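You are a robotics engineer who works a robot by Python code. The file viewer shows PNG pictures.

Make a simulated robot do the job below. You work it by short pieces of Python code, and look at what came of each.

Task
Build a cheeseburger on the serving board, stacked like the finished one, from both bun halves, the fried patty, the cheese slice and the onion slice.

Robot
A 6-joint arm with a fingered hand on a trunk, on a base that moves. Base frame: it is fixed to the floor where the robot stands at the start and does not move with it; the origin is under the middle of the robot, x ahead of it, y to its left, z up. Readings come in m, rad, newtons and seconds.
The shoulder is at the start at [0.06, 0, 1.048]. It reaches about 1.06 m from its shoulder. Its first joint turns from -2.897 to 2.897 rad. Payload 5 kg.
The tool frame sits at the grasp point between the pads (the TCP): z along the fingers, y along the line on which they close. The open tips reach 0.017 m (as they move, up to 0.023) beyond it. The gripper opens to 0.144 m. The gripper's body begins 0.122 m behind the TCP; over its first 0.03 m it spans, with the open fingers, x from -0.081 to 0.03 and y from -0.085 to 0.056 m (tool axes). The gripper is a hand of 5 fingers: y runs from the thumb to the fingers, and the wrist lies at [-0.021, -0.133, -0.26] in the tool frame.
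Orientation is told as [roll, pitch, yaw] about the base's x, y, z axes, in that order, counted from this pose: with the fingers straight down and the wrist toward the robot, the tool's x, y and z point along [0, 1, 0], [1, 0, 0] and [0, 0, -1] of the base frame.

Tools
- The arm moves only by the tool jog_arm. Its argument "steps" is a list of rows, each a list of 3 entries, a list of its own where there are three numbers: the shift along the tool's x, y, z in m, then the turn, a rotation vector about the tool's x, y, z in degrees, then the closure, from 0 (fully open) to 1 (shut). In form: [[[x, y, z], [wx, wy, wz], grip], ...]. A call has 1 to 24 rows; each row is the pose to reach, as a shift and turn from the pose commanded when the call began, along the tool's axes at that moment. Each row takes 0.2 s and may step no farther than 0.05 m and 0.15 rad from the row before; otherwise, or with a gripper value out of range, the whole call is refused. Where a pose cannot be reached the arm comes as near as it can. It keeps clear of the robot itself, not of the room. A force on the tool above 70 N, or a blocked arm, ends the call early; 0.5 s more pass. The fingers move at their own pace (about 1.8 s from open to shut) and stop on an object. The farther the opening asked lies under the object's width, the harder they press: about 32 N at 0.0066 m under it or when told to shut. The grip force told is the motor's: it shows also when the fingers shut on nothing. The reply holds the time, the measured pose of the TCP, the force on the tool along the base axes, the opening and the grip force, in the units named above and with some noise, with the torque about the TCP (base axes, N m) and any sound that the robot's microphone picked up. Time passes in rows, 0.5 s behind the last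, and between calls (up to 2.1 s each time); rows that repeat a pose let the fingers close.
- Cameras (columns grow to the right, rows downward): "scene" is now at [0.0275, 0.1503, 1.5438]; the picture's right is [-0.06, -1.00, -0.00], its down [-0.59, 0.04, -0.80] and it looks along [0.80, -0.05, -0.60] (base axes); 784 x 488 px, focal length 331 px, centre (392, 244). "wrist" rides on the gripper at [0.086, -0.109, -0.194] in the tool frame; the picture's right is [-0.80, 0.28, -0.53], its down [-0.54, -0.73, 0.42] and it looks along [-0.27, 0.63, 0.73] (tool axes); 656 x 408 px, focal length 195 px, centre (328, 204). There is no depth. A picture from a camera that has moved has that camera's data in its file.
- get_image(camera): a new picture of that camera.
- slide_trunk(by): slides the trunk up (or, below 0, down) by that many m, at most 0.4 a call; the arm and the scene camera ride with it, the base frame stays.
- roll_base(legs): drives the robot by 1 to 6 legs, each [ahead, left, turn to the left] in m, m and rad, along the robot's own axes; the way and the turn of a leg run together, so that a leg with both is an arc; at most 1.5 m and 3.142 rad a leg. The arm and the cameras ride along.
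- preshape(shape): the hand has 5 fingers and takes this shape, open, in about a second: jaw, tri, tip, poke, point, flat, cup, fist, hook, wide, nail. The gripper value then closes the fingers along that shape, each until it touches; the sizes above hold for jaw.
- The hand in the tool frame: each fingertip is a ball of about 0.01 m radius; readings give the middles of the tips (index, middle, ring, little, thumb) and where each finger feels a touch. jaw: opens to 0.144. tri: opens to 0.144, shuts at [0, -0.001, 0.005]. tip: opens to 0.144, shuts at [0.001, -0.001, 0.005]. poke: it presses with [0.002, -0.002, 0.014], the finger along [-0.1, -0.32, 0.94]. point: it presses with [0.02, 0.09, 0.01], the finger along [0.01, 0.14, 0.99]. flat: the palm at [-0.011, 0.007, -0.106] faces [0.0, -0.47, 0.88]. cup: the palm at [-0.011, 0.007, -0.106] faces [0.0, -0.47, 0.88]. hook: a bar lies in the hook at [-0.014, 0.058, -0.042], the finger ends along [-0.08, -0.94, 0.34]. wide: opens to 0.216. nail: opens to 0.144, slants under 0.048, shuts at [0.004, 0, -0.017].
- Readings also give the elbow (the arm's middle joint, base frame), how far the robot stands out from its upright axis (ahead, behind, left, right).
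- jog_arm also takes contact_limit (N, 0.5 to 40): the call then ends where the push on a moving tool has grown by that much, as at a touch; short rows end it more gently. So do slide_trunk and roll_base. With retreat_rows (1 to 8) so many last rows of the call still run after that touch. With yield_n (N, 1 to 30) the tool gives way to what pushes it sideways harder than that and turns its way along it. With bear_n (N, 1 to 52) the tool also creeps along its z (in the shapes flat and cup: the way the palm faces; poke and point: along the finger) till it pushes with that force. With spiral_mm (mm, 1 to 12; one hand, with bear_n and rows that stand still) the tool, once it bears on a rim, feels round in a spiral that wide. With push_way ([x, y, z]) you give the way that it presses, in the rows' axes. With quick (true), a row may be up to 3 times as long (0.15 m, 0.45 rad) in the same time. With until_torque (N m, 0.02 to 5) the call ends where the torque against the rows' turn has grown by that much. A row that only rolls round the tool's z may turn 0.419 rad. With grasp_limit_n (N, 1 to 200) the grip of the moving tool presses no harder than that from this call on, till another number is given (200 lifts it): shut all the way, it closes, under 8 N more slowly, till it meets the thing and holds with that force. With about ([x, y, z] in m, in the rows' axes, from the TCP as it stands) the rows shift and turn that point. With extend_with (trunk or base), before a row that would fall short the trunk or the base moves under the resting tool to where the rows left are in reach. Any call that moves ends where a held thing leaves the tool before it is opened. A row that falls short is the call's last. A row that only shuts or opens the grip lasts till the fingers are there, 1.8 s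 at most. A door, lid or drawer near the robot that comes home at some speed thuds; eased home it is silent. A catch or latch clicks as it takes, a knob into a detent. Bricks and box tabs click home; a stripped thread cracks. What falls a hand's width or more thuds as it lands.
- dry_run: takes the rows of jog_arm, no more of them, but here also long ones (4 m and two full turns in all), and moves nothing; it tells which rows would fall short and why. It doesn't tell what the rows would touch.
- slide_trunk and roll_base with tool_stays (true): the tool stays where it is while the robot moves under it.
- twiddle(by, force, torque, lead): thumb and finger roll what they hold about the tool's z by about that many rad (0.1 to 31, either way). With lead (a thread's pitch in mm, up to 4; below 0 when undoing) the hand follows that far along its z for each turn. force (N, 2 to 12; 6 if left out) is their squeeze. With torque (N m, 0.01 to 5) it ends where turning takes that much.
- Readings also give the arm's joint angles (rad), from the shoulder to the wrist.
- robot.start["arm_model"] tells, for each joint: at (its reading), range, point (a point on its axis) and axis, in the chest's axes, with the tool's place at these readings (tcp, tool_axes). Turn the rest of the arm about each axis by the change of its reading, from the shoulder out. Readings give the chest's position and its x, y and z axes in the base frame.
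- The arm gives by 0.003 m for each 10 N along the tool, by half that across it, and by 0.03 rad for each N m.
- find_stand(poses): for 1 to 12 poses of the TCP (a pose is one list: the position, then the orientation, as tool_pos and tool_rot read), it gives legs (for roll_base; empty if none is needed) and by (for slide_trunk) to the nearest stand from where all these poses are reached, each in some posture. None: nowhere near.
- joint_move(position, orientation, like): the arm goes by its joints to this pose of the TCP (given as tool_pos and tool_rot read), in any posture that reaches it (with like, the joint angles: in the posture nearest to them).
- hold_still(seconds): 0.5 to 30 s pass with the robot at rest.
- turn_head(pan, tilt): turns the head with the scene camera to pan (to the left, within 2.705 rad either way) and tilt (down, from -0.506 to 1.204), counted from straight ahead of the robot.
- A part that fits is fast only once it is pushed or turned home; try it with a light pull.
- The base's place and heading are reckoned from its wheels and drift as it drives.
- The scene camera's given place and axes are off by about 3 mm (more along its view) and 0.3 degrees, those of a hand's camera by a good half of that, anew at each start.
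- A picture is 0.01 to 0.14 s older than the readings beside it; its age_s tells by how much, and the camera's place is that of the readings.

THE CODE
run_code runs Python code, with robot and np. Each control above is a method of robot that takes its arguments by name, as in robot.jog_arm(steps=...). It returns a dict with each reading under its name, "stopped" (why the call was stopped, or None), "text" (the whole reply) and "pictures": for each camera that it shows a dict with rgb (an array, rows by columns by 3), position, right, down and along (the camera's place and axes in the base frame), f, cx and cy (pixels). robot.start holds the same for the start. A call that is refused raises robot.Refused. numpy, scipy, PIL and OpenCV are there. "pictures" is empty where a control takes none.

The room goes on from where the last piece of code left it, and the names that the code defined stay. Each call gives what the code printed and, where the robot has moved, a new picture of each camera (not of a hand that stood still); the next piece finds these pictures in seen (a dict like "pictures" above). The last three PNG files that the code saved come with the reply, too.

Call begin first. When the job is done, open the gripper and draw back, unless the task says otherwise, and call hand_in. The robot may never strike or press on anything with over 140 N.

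Request:
begin()

```text
The code runs in /workdir/runs/start0.
time_s: 0.0
tool_pos: [0.4441, -0.2629, 1.1198]
tool_rot: [0.0, 0.002, -0.002]
contact_force: [-0.3, -0.4, -0.3]
torque: [0.02, -0.02, -0.02]
gripper_width: 0.1438
finger_force: 0.1
shape: jaw
fingertips: [[0.0094, 0.0804, 0.0044], [-0.0154, 0.0826, 0.007], [-0.0391, 0.0836, -0.0002], [-0.0612, 0.0799, -0.0263], [0.0005, -0.0831, 0.0033]]
joint angles: [0.846, -0.202, 0.0, 1.92, 0.216, 1.213, -1.372]
elbow: [0.0396, 0.0219, 1.4047]
trunk travel left (down, up): [-0.457, 0.133]
robot x, y, heading: [0.0001, -0.0012, 0.0]
stands out: [0.552, 0.319, 0.319, 0.352]
chest position: [0.0005, 0.0012, 1.0473]
chest axes: [[1.0, 0.0, -0.0003], [0.0, 1.0, 0.0002], [0.0003, -0.0002, 1.0]]
head pan, tilt: [-0.061, 0.639]
at 0 s; pictures: scene, wrist
```

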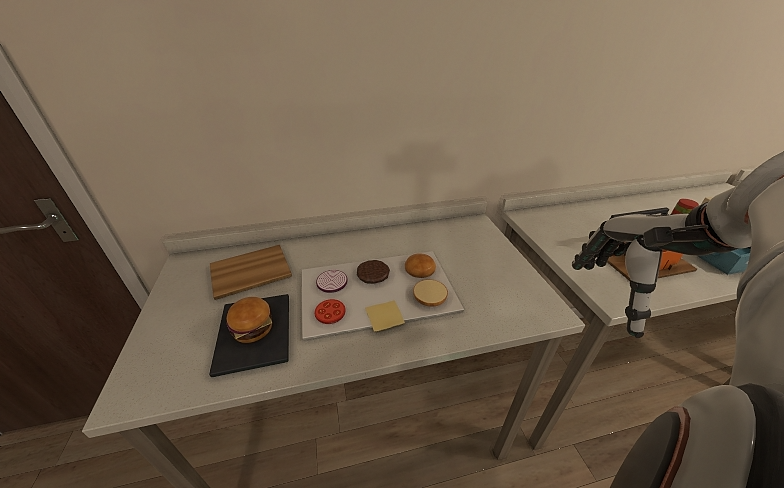

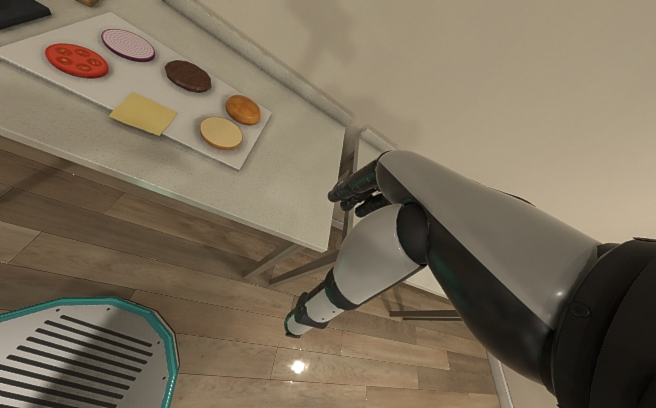

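```python
from PIL import Image
import json
s=robot.start
print({k:v for k,v in s.items() if k not in('pictures','text')})
for k,p in s['pictures'].items():
    print(k,{a:b for a,b in p.items() if a!='rgb'})
def crop(rgb,box,sc,name):
    im=Image.fromarray(rgb).crop(box); im=im.resize((int(im.width*sc),int(im.height*sc)),Image.LANCZOS); im.save(name)
crop(s['pictures']['scene']['rgb'],(190,230,480,390),5,'a.png')
crop(s['pictures']['scene']['rgb'],(210,285,290,355),12,'b.png')
crop(s['pictures']['wrist']['rgb'],(0,0,300,190),4,'c.png')
```

```text
{'stopped': None, 'time_s': 0.0, 'tool_pos': [0.4441, -0.2629, 1.1198], 'tool_rot': [0.0, 0.002, -0.002], 'contact_force': [-0.3, -0.4, -0.3], 'torque': [0.02, -0.02, -0.02], 'gripper_width': 0.1438, 'finger_force': 0.1, 'shape': 'jaw', 'fingertips': [[0.0094, 0.0804, 0.0044], [-0.0154, 0.0826, 0.007], [-0.0391, 0.0836, -0.0002], [-0.0612, 0.0799, -0.0263], [0.0005, -0.0831, 0.0033]], 'joint angles': [0.846, -0.202, 0.0, 1.92, 0.216, 1.213, -1.372], 'elbow': [0.0396, 0.0219, 1.4047], 'trunk travel left (down, up)': [-0.457, 0.133], 'robot x, y, heading': [0.0001, -0.0012, 0.0], 'stands out': [0.552, 0.319, 0.319, 0.352], 'chest position': [0.0005, 0.0012, 1.0473], 'chest axes': [[1.0, 0.0, -0.0003], [0.0, 1.0, 0.0002], [0.0003, -0.0002, 1.0]], 'head pan, tilt': [-0.061, 0.639], 'arm_model': {'at': [0.84701, -0.20176, 0.0, 1.92021, 0.21677, 1.21335, -1.37235], 'range': [[-2.86234, 2.86234], [-1.46608, 2.05949], [0.0, 0.0], [0.03491, 2.56563], [-2.86234, 2.86234], [-2.86234, 2.86234], [-3.00197, 3.00197]], 'point': [[0.0598, 0.0001, -0.1714], [0.0597, 0.0002, 0.0003], [0.0456, 0.0161, 0.1042], [0.0381, 0.0246, 0.3546], [0.1279, -0.077, 0.3741], [0.3106, -0.2838, 0.3331], [0.3527, -0.2839, 0.2772]], 'axis': [[0.0003, -0.0002, -1.0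], [0.7493, 0.6622, 0.0001], [0.0, 0.0, 0.0], [0.7493, 0.6622, 0.0001], [0.6551, -0.7412, -0.1469], [0.9794, 0.1688, 0.1108], [0.6013, -0.0016, -0.799]], 'slides': [False, False, False, False, False, False, False], 'tcp': [0.4439, -0.2629, 0.0728], 'tool_axes': [[0.0019, 1.0, -0.0006], [1.0, -0.0019, -0.0006], [-0.0006, -0.0006, -1.0]]}}
scene {'position': array([0.0275, 0.1503, 1.5438]), 'right': array([-6.040e-02, -9.982e-01, -2.000e-04]), 'down': array([-0.5948,  0.0361, -0.8031]), 'along': array([ 0.8016, -0.0484, -0.5959]), 'f': 331.1, 'cx': 392.0, 'cy': 244.0, 'age_s': 0.05}
wrist {'position': array([ 0.335 , -0.1785,  1.3149]), 'right': array([ 0.2816, -0.7966,  0.5349]), 'down': array([-0.7277, -0.5407, -0.422 ]), 'along': array([ 0.6254, -0.2705, -0.7319]), 'f': 194.9, 'cx': 328.0, 'cy': 204.0, 'age_s': 0.029}
at 0 s; pictures: a.png, b.png, c.png
```

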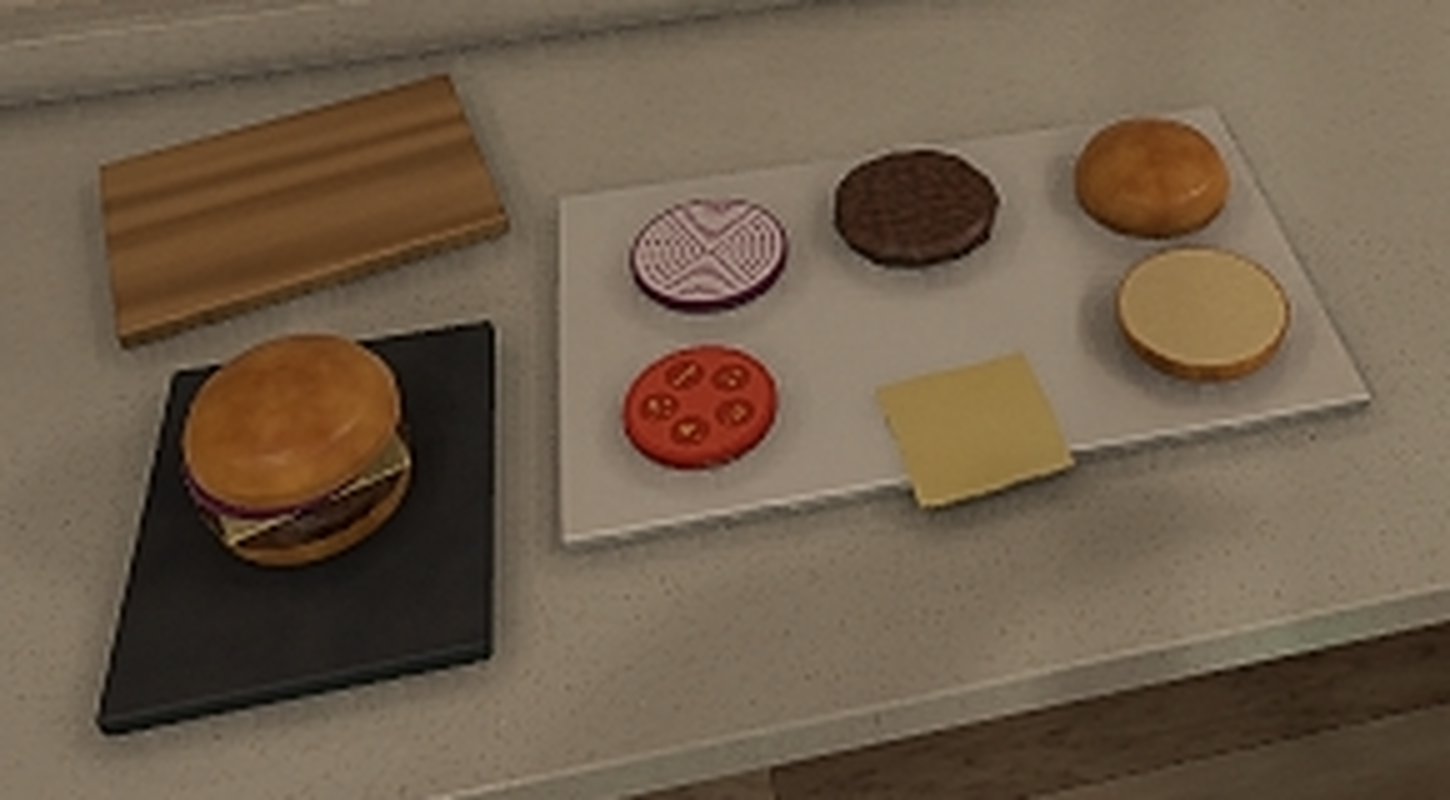

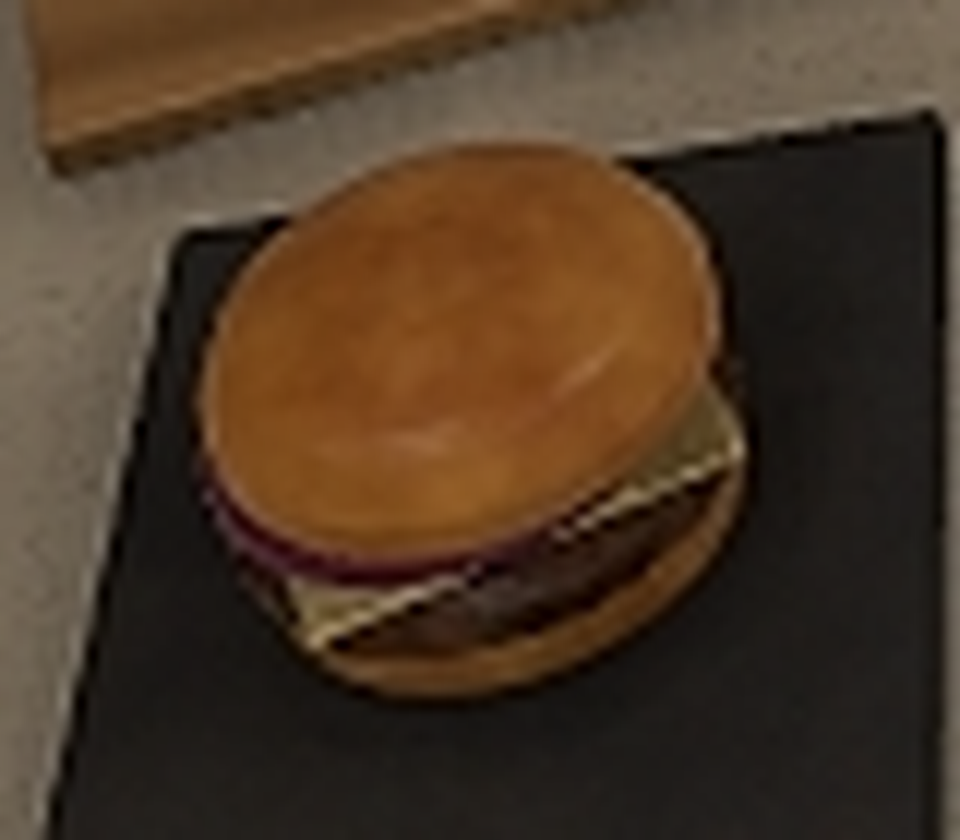

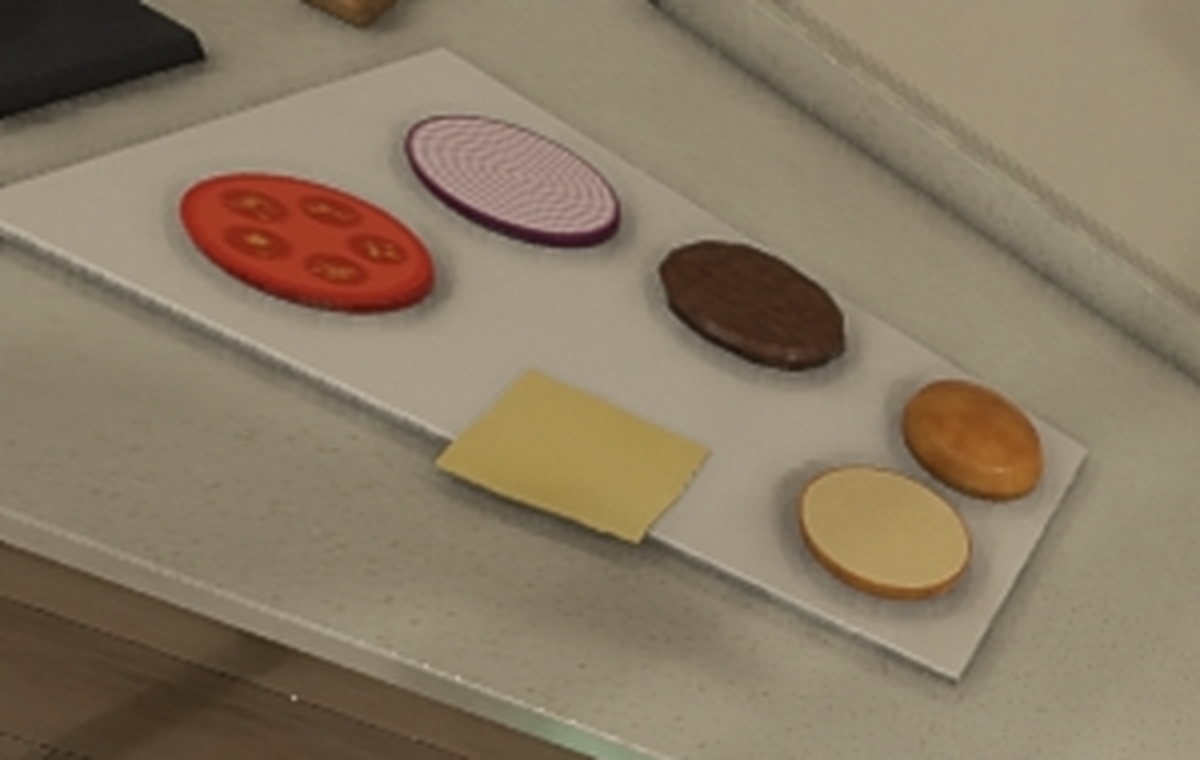

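```python
from scipy.spatial.transform import Rotation as Rot
def ray(p,u,v):
    d=p['along']+p['right']*(u-p['cx'])/p['f']+p['down']*(v-p['cy'])/p['f']
    return np.array(p['position']),d/np.linalg.norm(d)
def tri(*obs):
    A=np.zeros((3,3));b=np.zeros(3);R=[]
    for p,u,v in obs:
        o,d=ray(p,u,v);M=np.eye(3)-np.outer(d,d);A+=M;b+=M@o;R.append((o,M))
    x=np.linalg.solve(A,b)
    return x,[round(float(np.linalg.norm(M@(x-o))),4) for o,M in R]
def onz(p,u,v,z):
    o,d=ray(p,u,v);return o+d*(z-o[2])/d[2]
def proj(p,X):
    d=np.array(X)-p['position'];z=d@p['along']
    return np.array([p['cx']+p['f']*(d@p['right'])/z,p['cy']+p['f']*(d@p['down'])/z])
np.set_printoptions(precision=4,suppress=True,linewidth=150)
S0=s['pictures']['scene'];W0=s['pictures']['wrist']
a=lambda x,y:(S0,190+x/5,230+y/5)
c=lambda x,y:(W0,x/4,y/4)
for n,A,C in [('tray FR',(1368,398),(958,678)),('tray BR',(1213,107),(1087,452)),('tray BL',(560,198),(443,47)),('cheese FL',(922,506),(437,464)),('cheese FR',(1074,463),(640,543)),('cheese BL',(877,387),(533,369)),('cheese BR',(1023,352),(711,452)),('onion',(709,250),(513,175)),('tomato',(701,402),(308,238)),('patty',(917,203),(755,298)),('bottom',(1203,307),(886,527)),('top',(1152,175),(974,438)),('slate BR',(493,322),(198,38)),('board FR',(508,230),(362,27))]:
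    print(n,*tri(a(*A),c(*C)))
print('table FR',*tri((S0,584,324),(W0,327,249)))
```

```text
tray FR [ 0.6498 -0.0848  0.8521] [0.0062, 0.0062]
tray BR [ 0.907  -0.0404  0.8606] [0.0065, 0.0065]
tray BL [0.8358 0.3857 0.863 ] [0.0062, 0.0062]
cheese FL [0.5835 0.1637 0.8596] [0.0054, 0.0054]
cheese FR [0.6077 0.0829 0.8582] [0.0052, 0.0052]
cheese BL [0.6645 0.1866 0.8623] [0.0056, 0.0056]
cheese BR [0.6872 0.1042 0.8606] [0.0053, 0.0053]
onion [0.7703 0.2861 0.8727] [0.0055, 0.0055]
tomato [0.6507 0.2808 0.8708] [0.0049, 0.0049]
patty [0.8    0.1614 0.8788] [0.0066, 0.0066]
bottom [0.6978 0.0015 0.8807] [0.0062, 0.0062]
top [0.8199 0.0137 0.8765] [0.0063, 0.0063]
slate BR [0.7266 0.407  0.8634] [0.0053, 0.0053]
board FR [0.8171 0.4162 0.8542] [0.0059, 0.0059]
table FR [ 0.6015 -0.4132  0.821 ] [0.0047, 0.0047]
at 0 s; pictures: none, as the robot has not moved
```

```python
R0=np.array([[0,1,0],[1,0,0],[0,0,-1.]]).T
def Rof(rpy): return Rot.from_euler('xyz',rpy).as_matrix()@R0
def rpyof(R): return Rot.from_matrix(R@R0.T).as_euler('xyz')
last=dict(s)
def show(r,keys=('time_s','stopped','tool_pos','tool_rot','contact_force','gripper_width','finger_force')):
    print({k:r.get(k) for k in keys})
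def upd(r):
    global last
    last=r; return r
for n,P in [('board',[(100,165),(447,75),(505,212),(122,335)]),('slate',[(175,373),(493,322),(492,648),(98,720)])]:
    print(n,np.array([onz(*a(*p),0.855) for p in P]))
print(onz(S0,83,431,0.835),onz(S0,584,324,0.835))
r=upd(robot.roll_base(legs=[[0,0,0.165],[0.10,0.22,0]]))
print(r['text'])
r=upd(robot.turn_head(pan=0.0,tilt=0.8))
```

```text
board [[0.8867 0.6894 0.855 ]
 [0.972  0.4855 0.855 ]
 [0.8244 0.4189 0.855 ]
 [0.73   0.6189 0.855 ]]
slate [[0.6981 0.5784 0.855 ]
 [0.7277 0.4082 0.855 ]
 [0.5092 0.3677 0.855 ]
 [0.4821 0.5401 0.855 ]]
[0.3801 0.7607 0.835 ] [ 0.5863 -0.4046  0.835 ]
time_s: 2.6
tool_pos: [0.5446, 0.0563, 1.1187]
tool_rot: [0.0, 0.002, 0.176]
contact_force: [-0.2, -1.0, -0.4]
torque: [0.04, -0.03, 0.0]
gripper_width: 0.1438
finger_force: 0.2
shape: jaw
fingertips: [[0.0094, 0.0804, 0.0044], [-0.0154, 0.0826, 0.007], [-0.0391, 0.0836, -0.0002], [-0.0612, 0.0799, -0.0263], [0.0005, -0.0831, 0.0033]]
joint angles: [0.846, -0.202, 0.0, 1.92, 0.216, 1.213, -1.372]
elbow: [0.0954, 0.2673, 1.4023]
trunk travel left (down, up): [-0.457, 0.133]
robot x, y, heading: [0.0566, 0.2377, 0.175]
stands out: [0.552, 0.319, 0.319, 0.352]
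chest position: [0.0607, 0.2366, 1.0485]
chest axes: [[0.9844, 0.1758, -0.0001], [-0.1758, 0.9844, 0.0005], [0.0002, -0.0005, 1.0]]
head pan, tilt: [-0.061, 0.639]
at 4 s; pictures: scene, wrist
```

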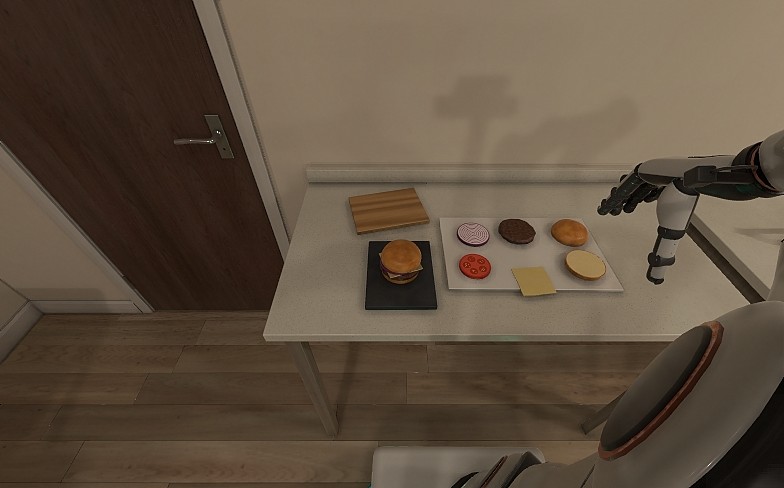

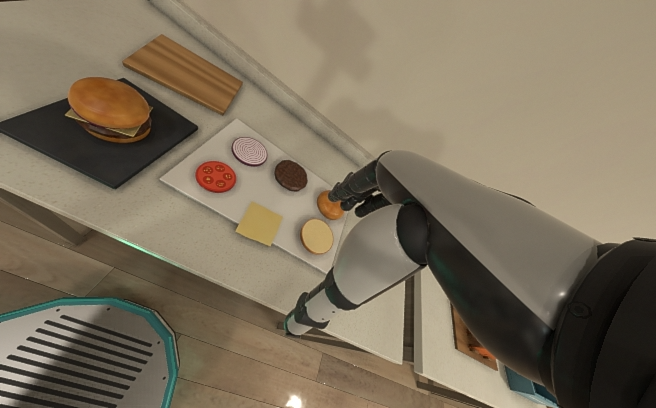

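```python
S1=seen['scene'];W1=seen['wrist']
crop(S1['rgb'],(340,175,640,325),5,'a.png')
crop(S1['rgb'],(370,230,435,295),14,'b.png')
crop(W1['rgb'],(50,60,170,160),9,'c.png')
print({a:b for a,b in S1.items() if a!='rgb'})
```

```text
{'position': array([0.0543, 0.3935, 1.5301]), 'right': array([ 0.1761, -0.9844, -0.0002]), 'down': array([-0.707 , -0.1263, -0.6958]), 'along': array([ 0.6849,  0.1226, -0.7182]), 'f': 331.1, 'cx': 392.0, 'cy': 244.0, 'age_s': 0.039}
at 4 s; pictures: a.png, b.png, c.png
```

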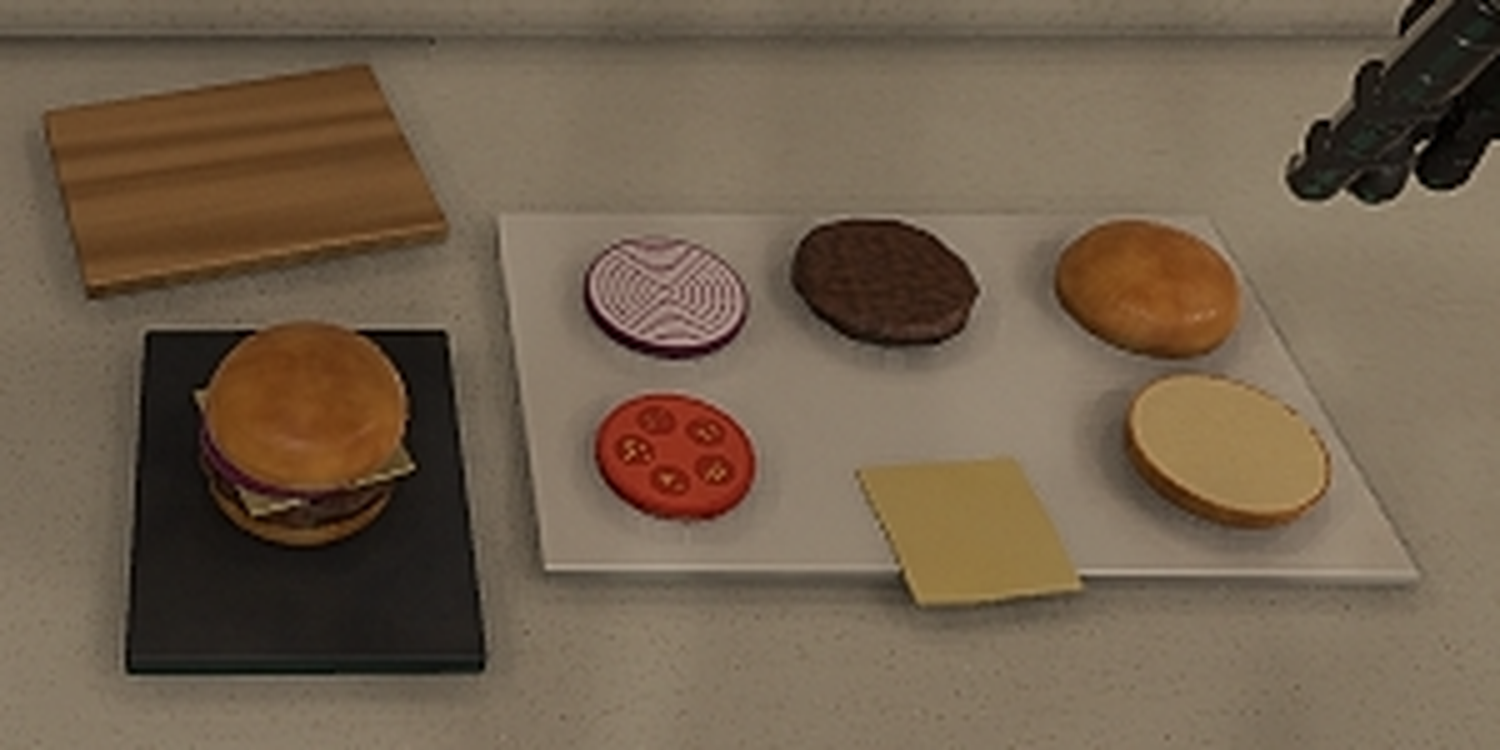

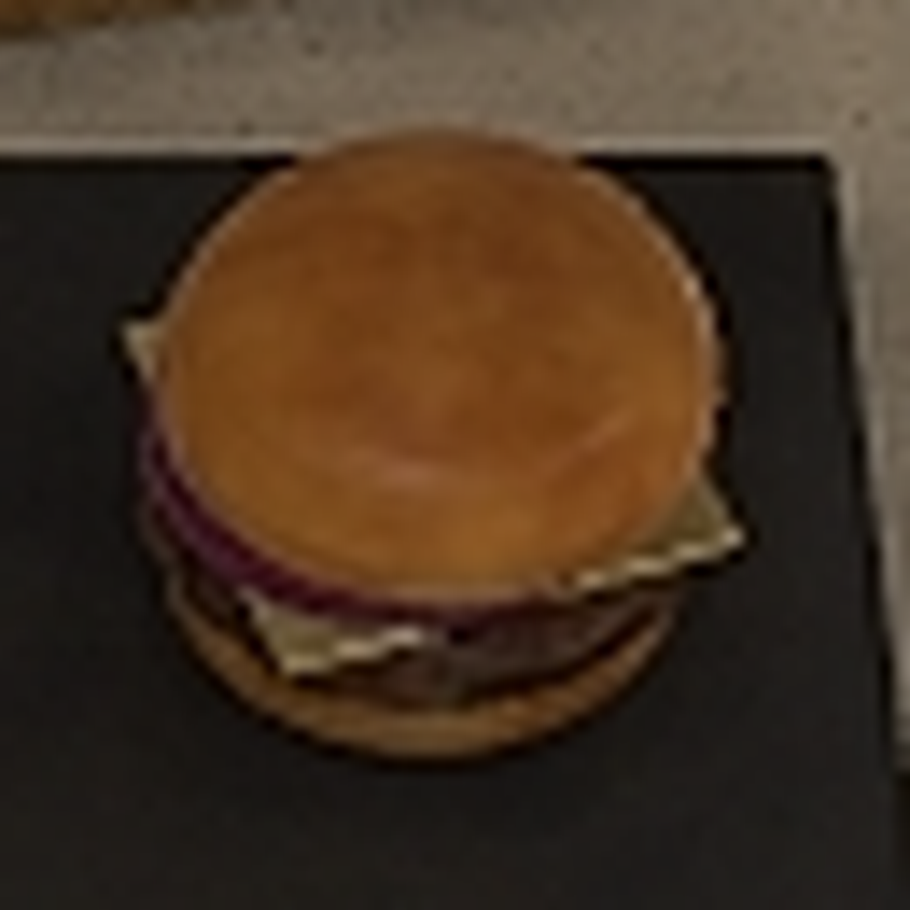

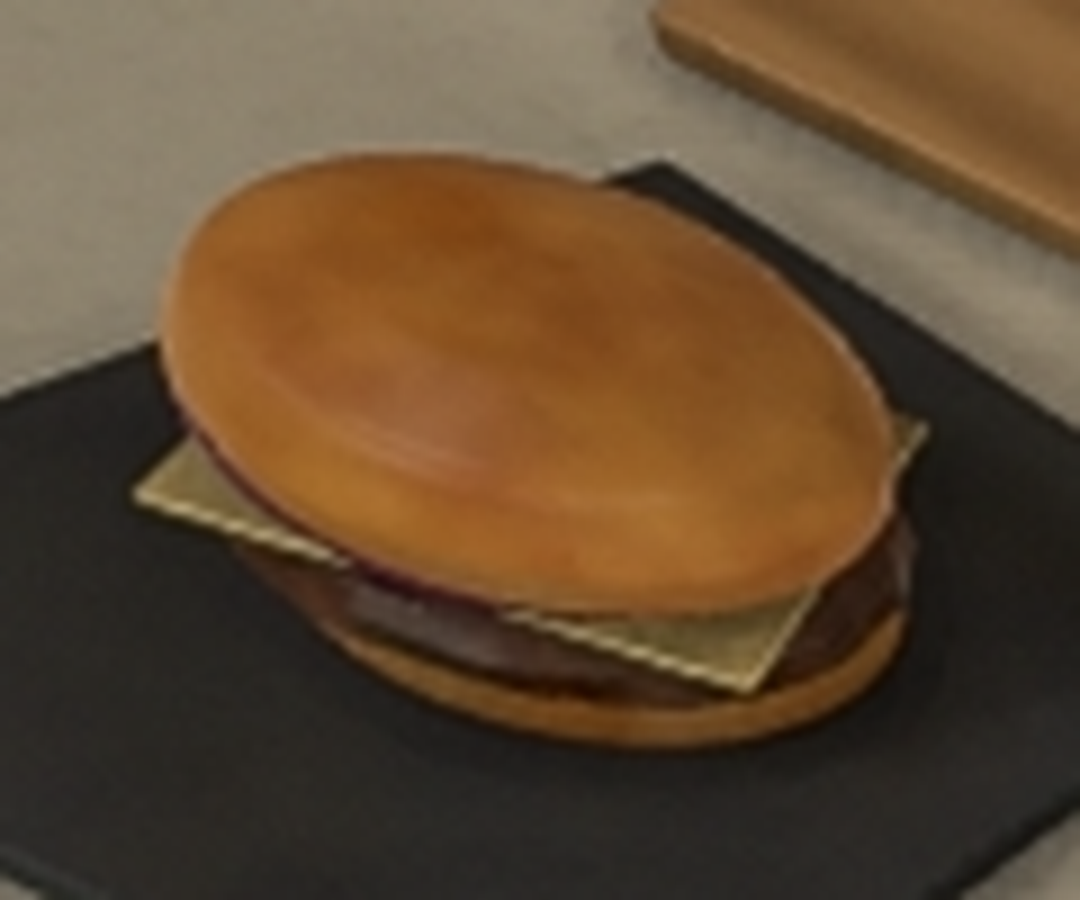

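```python
YAW=0.175
U=np.array([np.cos(YAW),np.sin(YAW),0]);V=np.array([-np.sin(YAW),np.cos(YAW),0]);Z=np.array([0,0,1.])
G=0.0
def cur():
    return np.array(last['tool_pos']),Rof(last['tool_rot'])
def mkrows(p0,Ra,wps,step=0.035,rstep=0.12):
    # wps: list of (pos,R,grip)
    rows=[];pp,Rp,gp=p0,Ra,G
    for (p,R,g) in wps:
        p=np.array(p,float)
        rv=Rot.from_matrix(Rp.T@R).as_rotvec()
        n=max(1,int(np.ceil(max(np.linalg.norm(p-pp)/step,np.linalg.norm(rv)/rstep))))
        for i in range(1,n+1):
            t=i/n;pi=pp+(p-pp)*t;Ri=Rp@Rot.from_rotvec(rv*t).as_matrix()
            rows.append((pi,Ri,g))
        pp,Rp=p,R
    return rows
def torel(p0,Ra,rows):
    return [[(Ra.T@(p-p0)).tolist(),np.degrees(Rot.from_matrix(Ra.T@R).as_rotvec()).tolist(),float(g)] for p,R,g in rows]
def go(p=None,R=None,g=None,step=0.035,rstep=0.12,hold=0,verbose=True,**kw):
    global G
    p0,Ra=cur()
    if p is None:p=p0
    if R is None:R=Ra
    if g is None:g=G
    rows=mkrows(p0,Ra,[(p,R,g)],step,rstep)
    rows+= [rows[-1]]*hold
    while rows:
        p0,Ra=cur()
        ch,rows=rows[:24],rows[24:]
        r=upd(robot.jog_arm(steps=torel(p0,Ra,ch),**kw));G=g
        if r['stopped']: break
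    if verbose: show(r)
    return r
def dry(wps):
    p0,Ra=cur()
    r=robot.dry_run(steps=torel(p0,Ra,[(np.array(p,float),R,0) for p,R in wps]))
    print(r['text']);return r
def T(u,v,z): return U*u+V*v+Z*z
def uvz(p): return np.array([p@U,p@V,p[2]])
def RT(roll=0,pitch=0,yaw=0):
    return Rof([roll,pitch,YAW+yaw])
b=lambda x,y:(S1,340+x/5,175+y/5)
for n,A,B in [('tray FR',(1368,398),(1418,574)),('tray BR',(1213,107),(1207,215)),('tray BL',(560,198),(498,214)),('tray FL',(565,540),(545,568)),('cheese FL',(922,506),(919,604)),('cheese FR',(1074,463),(1083,588)),('cheese BL',(877,387),(856,470)),('cheese BR',(1023,352),(1015,456)),('onion',(709,250),(667,290)),('board FL',(122,335),(88,287)),('board BR',(447,75),(370,64))]:
    x,e=tri(a(*A),b(*B));print(n,uvz(x),e)
print(uvz(cur()[0]))
dry([(T(0.62,-0.10,1.0),RT())])
```

```text
tray FR [ 0.6066 -0.1889  0.8675] [0.0014, 0.0014]
tray BR [ 0.8774 -0.1947  0.862 ] [0.0019, 0.0019]
tray BL [0.8824 0.2344 0.8609] [0.0005, 0.0005]
tray FL [0.6156 0.2373 0.8616] [0.0001, 0.0001]
cheese FL [0.5896 0.0604 0.868 ] [0.0, 0.0]
cheese FR [ 0.5984 -0.0216  0.8685] [0.0004, 0.0004]
cheese BL [0.6762 0.0687 0.8654] [0.0002, 0.0002]
cheese BR [ 0.6821 -0.015   0.868 ] [0.001, 0.001]
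onion [0.8006 0.1477 0.8736] [0.001, 0.001]
board FL [0.8197 0.4798 0.8598] [0.001, 0.001]
board BR [1.0272 0.3064 0.8655] [0.0003, 0.0003]
[ 0.5466 -0.041   1.1199]
every row is in reach
fingertips at the last pose, as now bent (base frame): [[0.705, 0.033, 0.996], [0.71, 0.008, 0.995], [0.715, -0.014, 1.001], [0.716, -0.036, 1.027], [0.545, -0.004, 0.998]]
at 4 s; pictures: scene, wrist
```

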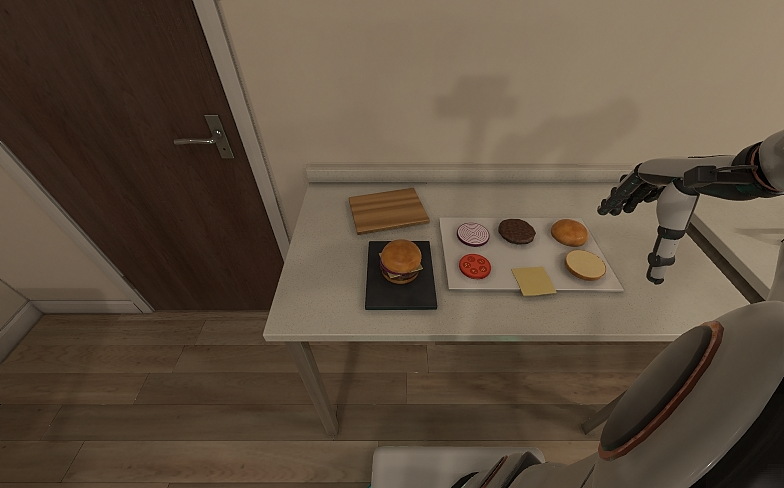

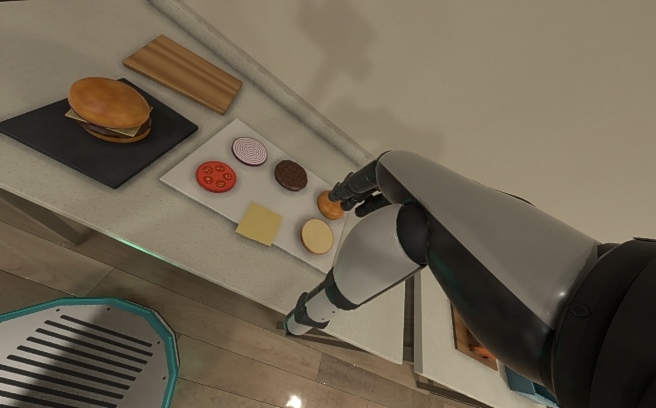

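```python
r=go(T(0.57,-0.06,0.96),RT())
W2=r['pictures']['wrist'];S2=r['pictures']['scene']
print(last['joint angles'],last['elbow'])
crop(W2['rgb'],(0,0,400,300),3.5,'c.png')
```

```text
{'time_s': 5.1, 'stopped': None, 'tool_pos': [0.5691, 0.0394, 0.9598], 'tool_rot': [0.003, 0.005, 0.176], 'contact_force': [-1.0, 0.4, 0.2], 'gripper_width': 0.1439, 'finger_force': 0.0}
Traceback (most recent call last):
  File "code6", line 3, in <module>
    W2=r['pictures']['wrist'];S2=r['pictures']['scene']
       ~~~~~~~~~~~~~^^^^^^^^^
KeyError: 'wrist'
at 5 s; pictures: scene, wrist
```

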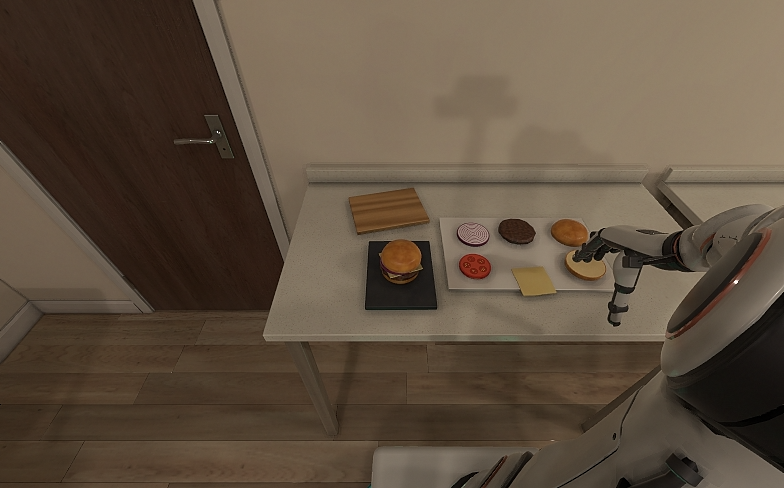

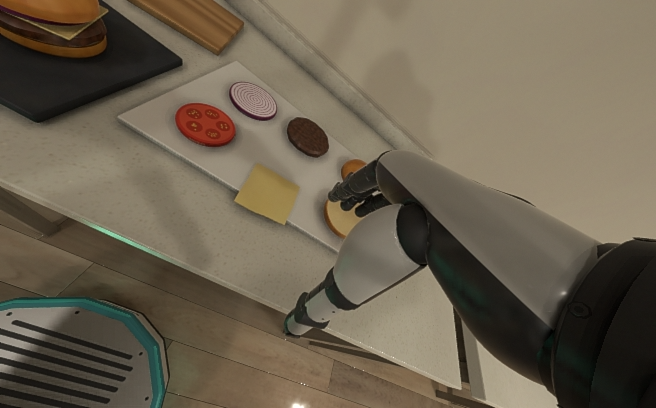

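```python
W2=seen['wrist'];S2=seen['scene']
print(last['text'])
crop(W2['rgb'],(100,50,380,250),5,'c.png')
crop(W2['rgb'],(215,150,325,235),12,'b.png')
crop(W2['rgb'],(0,0,200,130),6,'a.png')
print({a:b for a,b in W2.items() if a!='rgb'})
```

```text
time_s: 5.1
tool_pos: [0.5691, 0.0394, 0.9598]
tool_rot: [0.003, 0.005, 0.176]
contact_force: [-1.0, 0.4, 0.2]
torque: [-0.04, -0.03, 0.01]
gripper_width: 0.1439
finger_force: 0.0
shape: jaw
fingertips: [[0.0094, 0.0804, 0.0044], [-0.0154, 0.0826, 0.007], [-0.0391, 0.0836, -0.0002], [-0.0611, 0.0802, -0.0271], [0.0005, -0.0831, 0.0033]]
joint angles: [0.845, 0.002, 0.0, 2.121, 0.543, 0.826, -1.569]
elbow: [0.155, 0.2223, 1.3991]
joints allow a turn about the tool's z of: [0.349, -1.396]
trunk travel left (down, up): [-0.457, 0.133]
robot x, y, heading: [0.0567, 0.2378, 0.175]
stands out: [0.573, 0.319, 0.319, 0.374]
chest position: [0.061, 0.2369, 1.0485]
chest axes: [[0.9844, 0.1758, -0.0003], [-0.1758, 0.9844, 0.0003], [0.0004, -0.0002, 1.0]]
head pan, tilt: [0.0, 0.801]
{'position': array([0.4467, 0.1036, 1.1541]), 'right': array([ 0.4211, -0.7363,  0.5297]), 'down': array([-0.6215, -0.6596, -0.4227]), 'along': array([ 0.6605, -0.1512, -0.7355]), 'f': 194.9, 'cx': 328.0, 'cy': 204.0, 'age_s': 0.052}
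at 5 s; pictures: c.png, b.png, a.png
```

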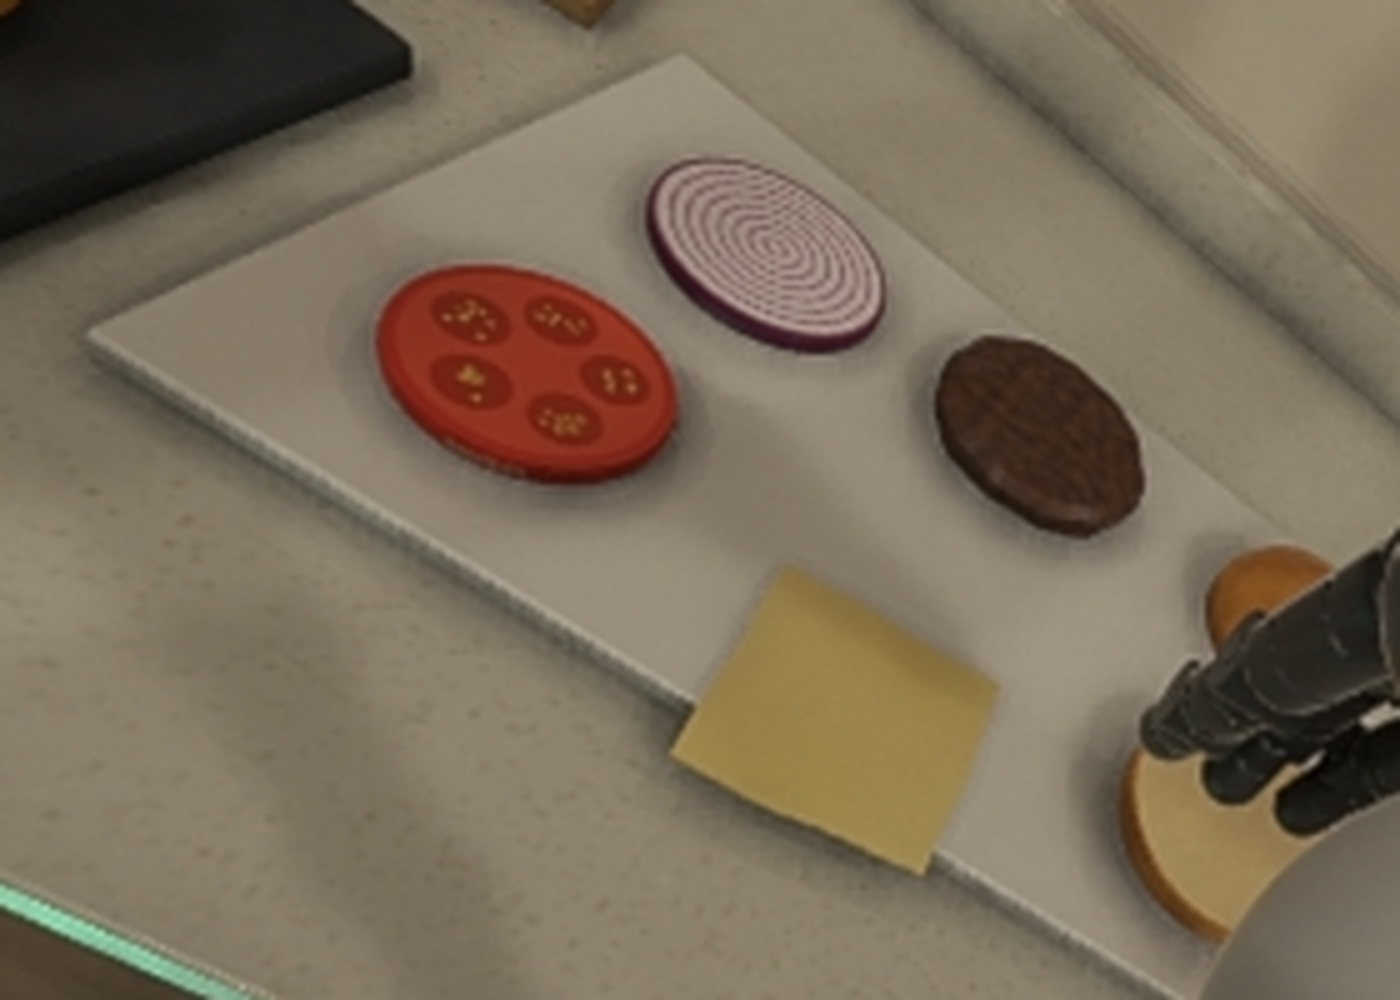

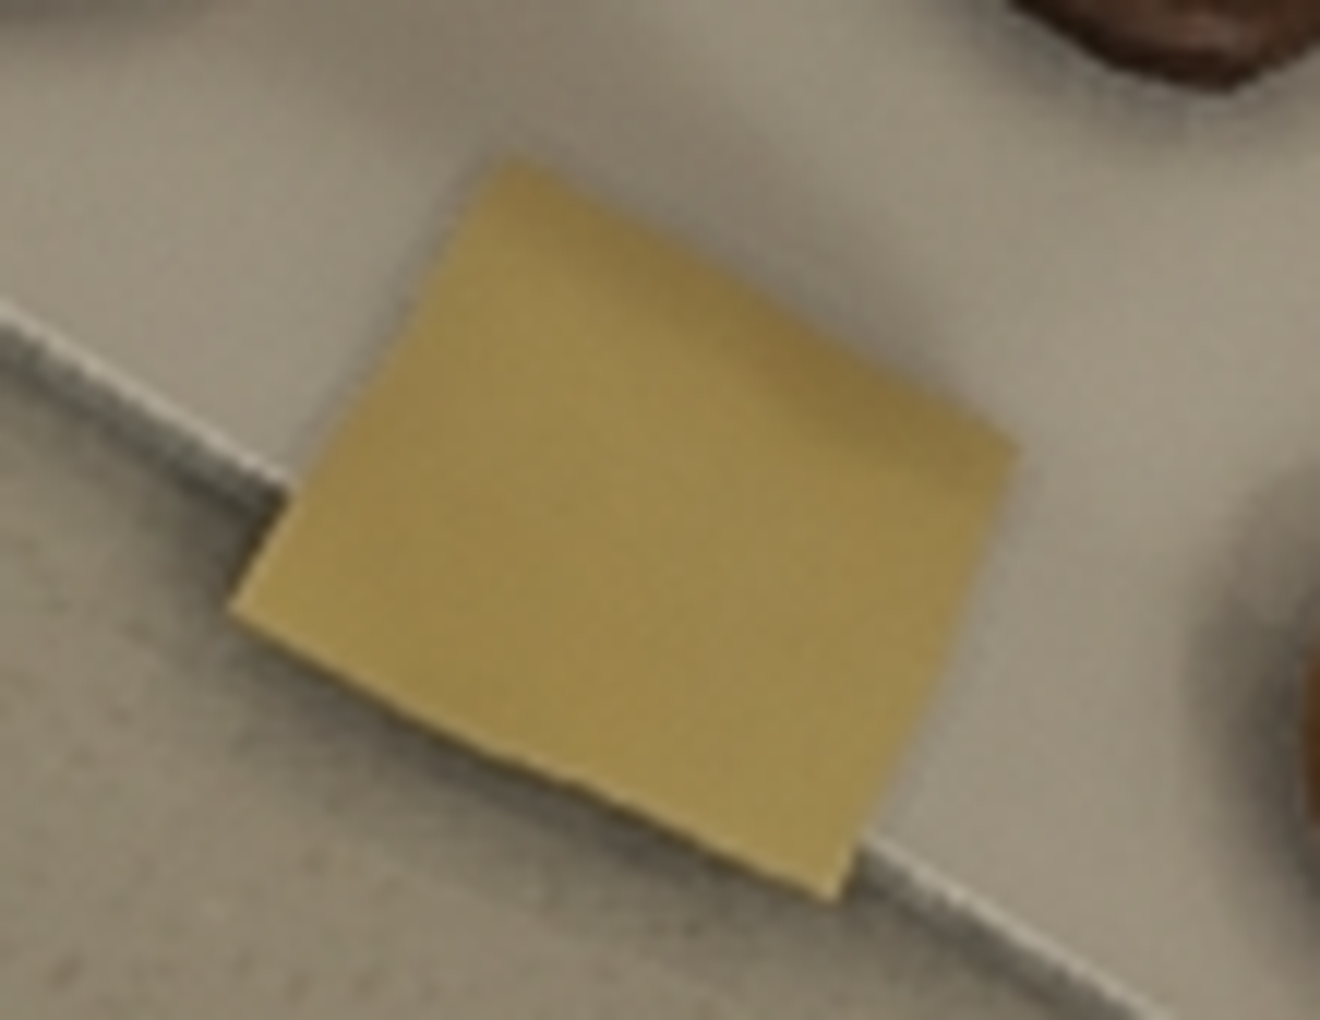

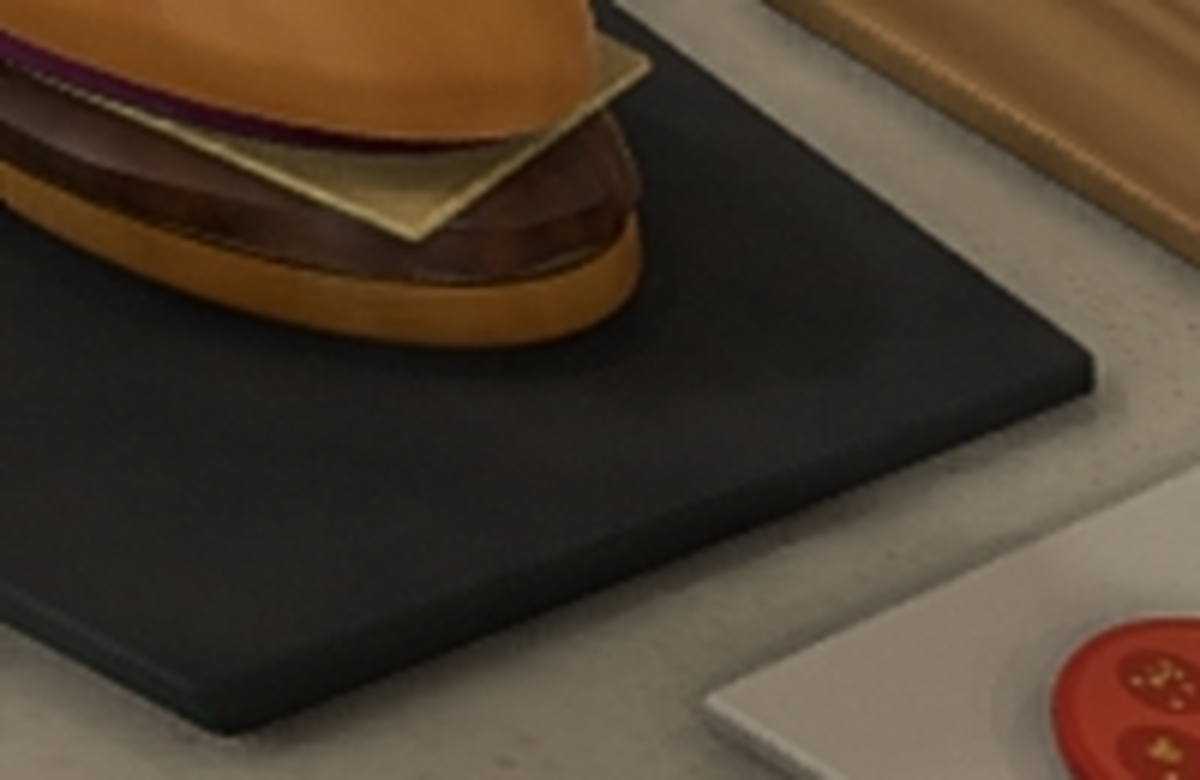

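```python
d=lambda x,y:(W2,100+x/5,50+y/5)
for n,A,B in [('tray BL',(682,53),(498,214)),('tray FL',(88,333),(545,568)),('cheese FL',(671,753),(919,604)),('cheese FR',(922,875),(1083,588)),('cheese BL',(788,565),(856,470)),('cheese BR',(1001,688),(1015,456)),('onion',(771,247),(667,290)),('slate BR',(410,45),(446,331))]:
    x,e=tri(d(*A),b(*B));print(n,uvz(x),e)
print('table FR',[uvz(x) if i==0 else x for i,x in enumerate(tri((W2,460,385),(W1,403,361),(W0,327,249),(S0,584,324)))])
print('table FL',[uvz(x) if i==0 else x for i,x in enumerate(tri((S0,83,431),(S1,264,335)))])
for pit in (-0.5,-0.87):
  for yw in (0,-0.4):
    print(pit,yw);dry([(T(0.58,0.0,0.96),RT(0,pit,yw))])
```

```text
tray BL [0.8756 0.235  0.8733] [0.0054, 0.0054]
tray FL [0.6179 0.2384 0.866 ] [0.0046, 0.0046]
cheese FL [0.5973 0.0602 0.8669] [0.0059, 0.0059]
cheese FR [ 0.6073 -0.0234  0.8649] [0.0052, 0.0052]
cheese BL [0.678  0.0701 0.8714] [0.0055, 0.0055]
cheese BR [ 0.6838 -0.0131  0.8749] [0.0048, 0.0048]
onion [0.7971 0.1491 0.8837] [0.0039, 0.0039]
slate BR [0.7765 0.2747 0.8732] [0.0051, 0.0051]
table FR [array([ 0.5145, -0.5021,  0.8401]), [0.0039, 0.0053, 0.0033, 0.0092]]
table FL [array([0.4895, 0.6635, 0.8603]), [0.0009, 0.0009]]
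-0.5 0
every row is in reach
fingertips at the last pose, as now bent (base frame): [[0.644, 0.124, 0.995], [0.649, 0.1, 0.995], [0.651, 0.077, 1.001], [0.639, 0.052, 1.023], [0.503, 0.09, 0.918]]
-0.5 -0.4
would fall short: row 1 (row 1: joint 3 at its end (1 is at the shoulder); short by 0.017 m and 0.157 rad; no clear posture reaches the last pose from here; it does with the base 0.0 m ahead and 0.1 to the left; it does with the tool turned by [0.052, 0.262, 0.0] rad about the base axes; with extend_with the robot looks for a place from which the rows are in reach)
fingertips at the last pose, as now bent (base frame): [[0.646, 0.095, 0.995], [0.642, 0.07, 0.995], [0.635, 0.048, 1.001], [0.615, 0.03, 1.023], [0.504, 0.118, 0.918]]
-0.87 0
would fall short: row 1 (row 1: joint 3 at its end (1 is at the shoulder); short by 0.013 m and 0.175 rad; the last pose is in reach with the trunk moved by 0.1 m; with extend_with the robot looks for a place from which the rows are in reach)
fingertips at the last pose, as now bent (base frame): [[0.626, 0.121, 1.02], [0.632, 0.097, 1.02], [0.632, 0.073, 1.024], [0.613, 0.048, 1.04], [0.523, 0.093, 0.895]]
-0.87 -0.4
would fall short: row 1 (row 1: joint 3 at its end (1 is at the shoulder); short by 0.03 m and 0.489 rad; no clear posture reaches the last pose from here; it does with the base -0.071 m ahead and 0.071 to the left; it does with the tool turned by [0.314, 0.314, 0.279] rad about the base axes; with extend_with the robot looks for a place from which the rows are in reach)
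fingertips at the last pose, as now bent (base frame): [[0.629, 0.099, 1.02], [0.625, 0.074, 1.02], [0.616, 0.052, 1.024], [0.589, 0.036, 1.039], [0.523, 0.114, 0.895]]
at 5 s; pictures: scene, wrist
```

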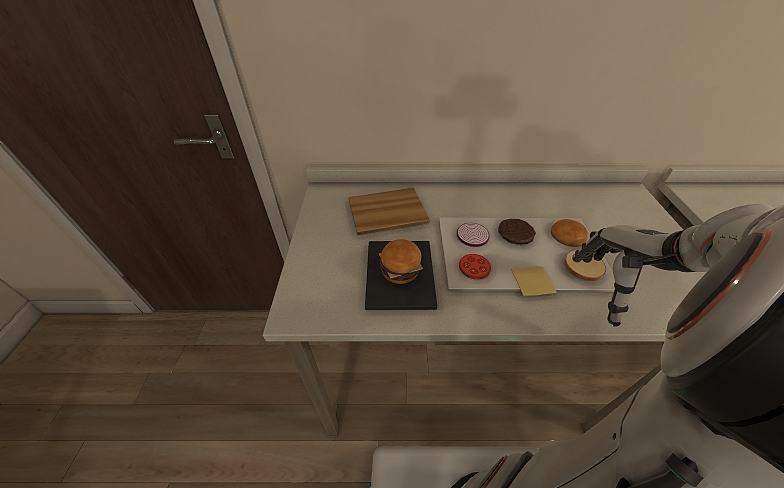

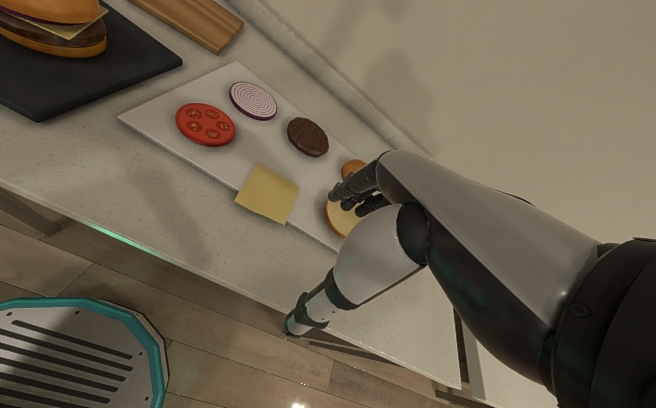

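```python
r=go(T(0.60,0.0,1.04),RT())
W3=robot.get_image(camera='wrist')['pictures']['wrist']
r=upd(robot.roll_base(legs=[[-0.2,0,0]]));show(r)
print(uvz(cur()[0]))
dry([(T(0.50,0.0,1.02),RT(0,-0.87,0)),(T(0.52,0.0,0.94),RT(0,-1.2,0))])
```

```text
{'time_s': 6.4, 'stopped': None, 'tool_pos': [0.5929, 0.1044, 1.0388], 'tool_rot': [-0.005, -0.006, 0.175], 'contact_force': [-0.4, -0.4, 0.8], 'gripper_width': 0.1439, 'finger_force': 0.0}
{'time_s': 8.1, 'stopped': None, 'tool_pos': [0.392, 0.0691, 1.0387], 'tool_rot': [-0.002, -0.008, 0.173], 'contact_force': [0.5, 0.4, 0.9], 'gripper_width': 0.1439, 'finger_force': 0.1}
[ 0.398  -0.0002  1.0387]
would fall short: row 2 (row 2: joint 6 at its end (1 is at the shoulder); short by 0.082 m and 0.332 rad; another posture of the arm reaches the last pose; with extend_with the robot looks for a place from which the rows are in reach)
fingertips at the last pose, as now bent (base frame): [[0.544, 0.105, 1.014], [0.55, 0.08, 1.015], [0.549, 0.057, 1.018], [0.526, 0.031, 1.025], [0.485, 0.085, 0.862]]
at 8 s; pictures: scene, wrist
```

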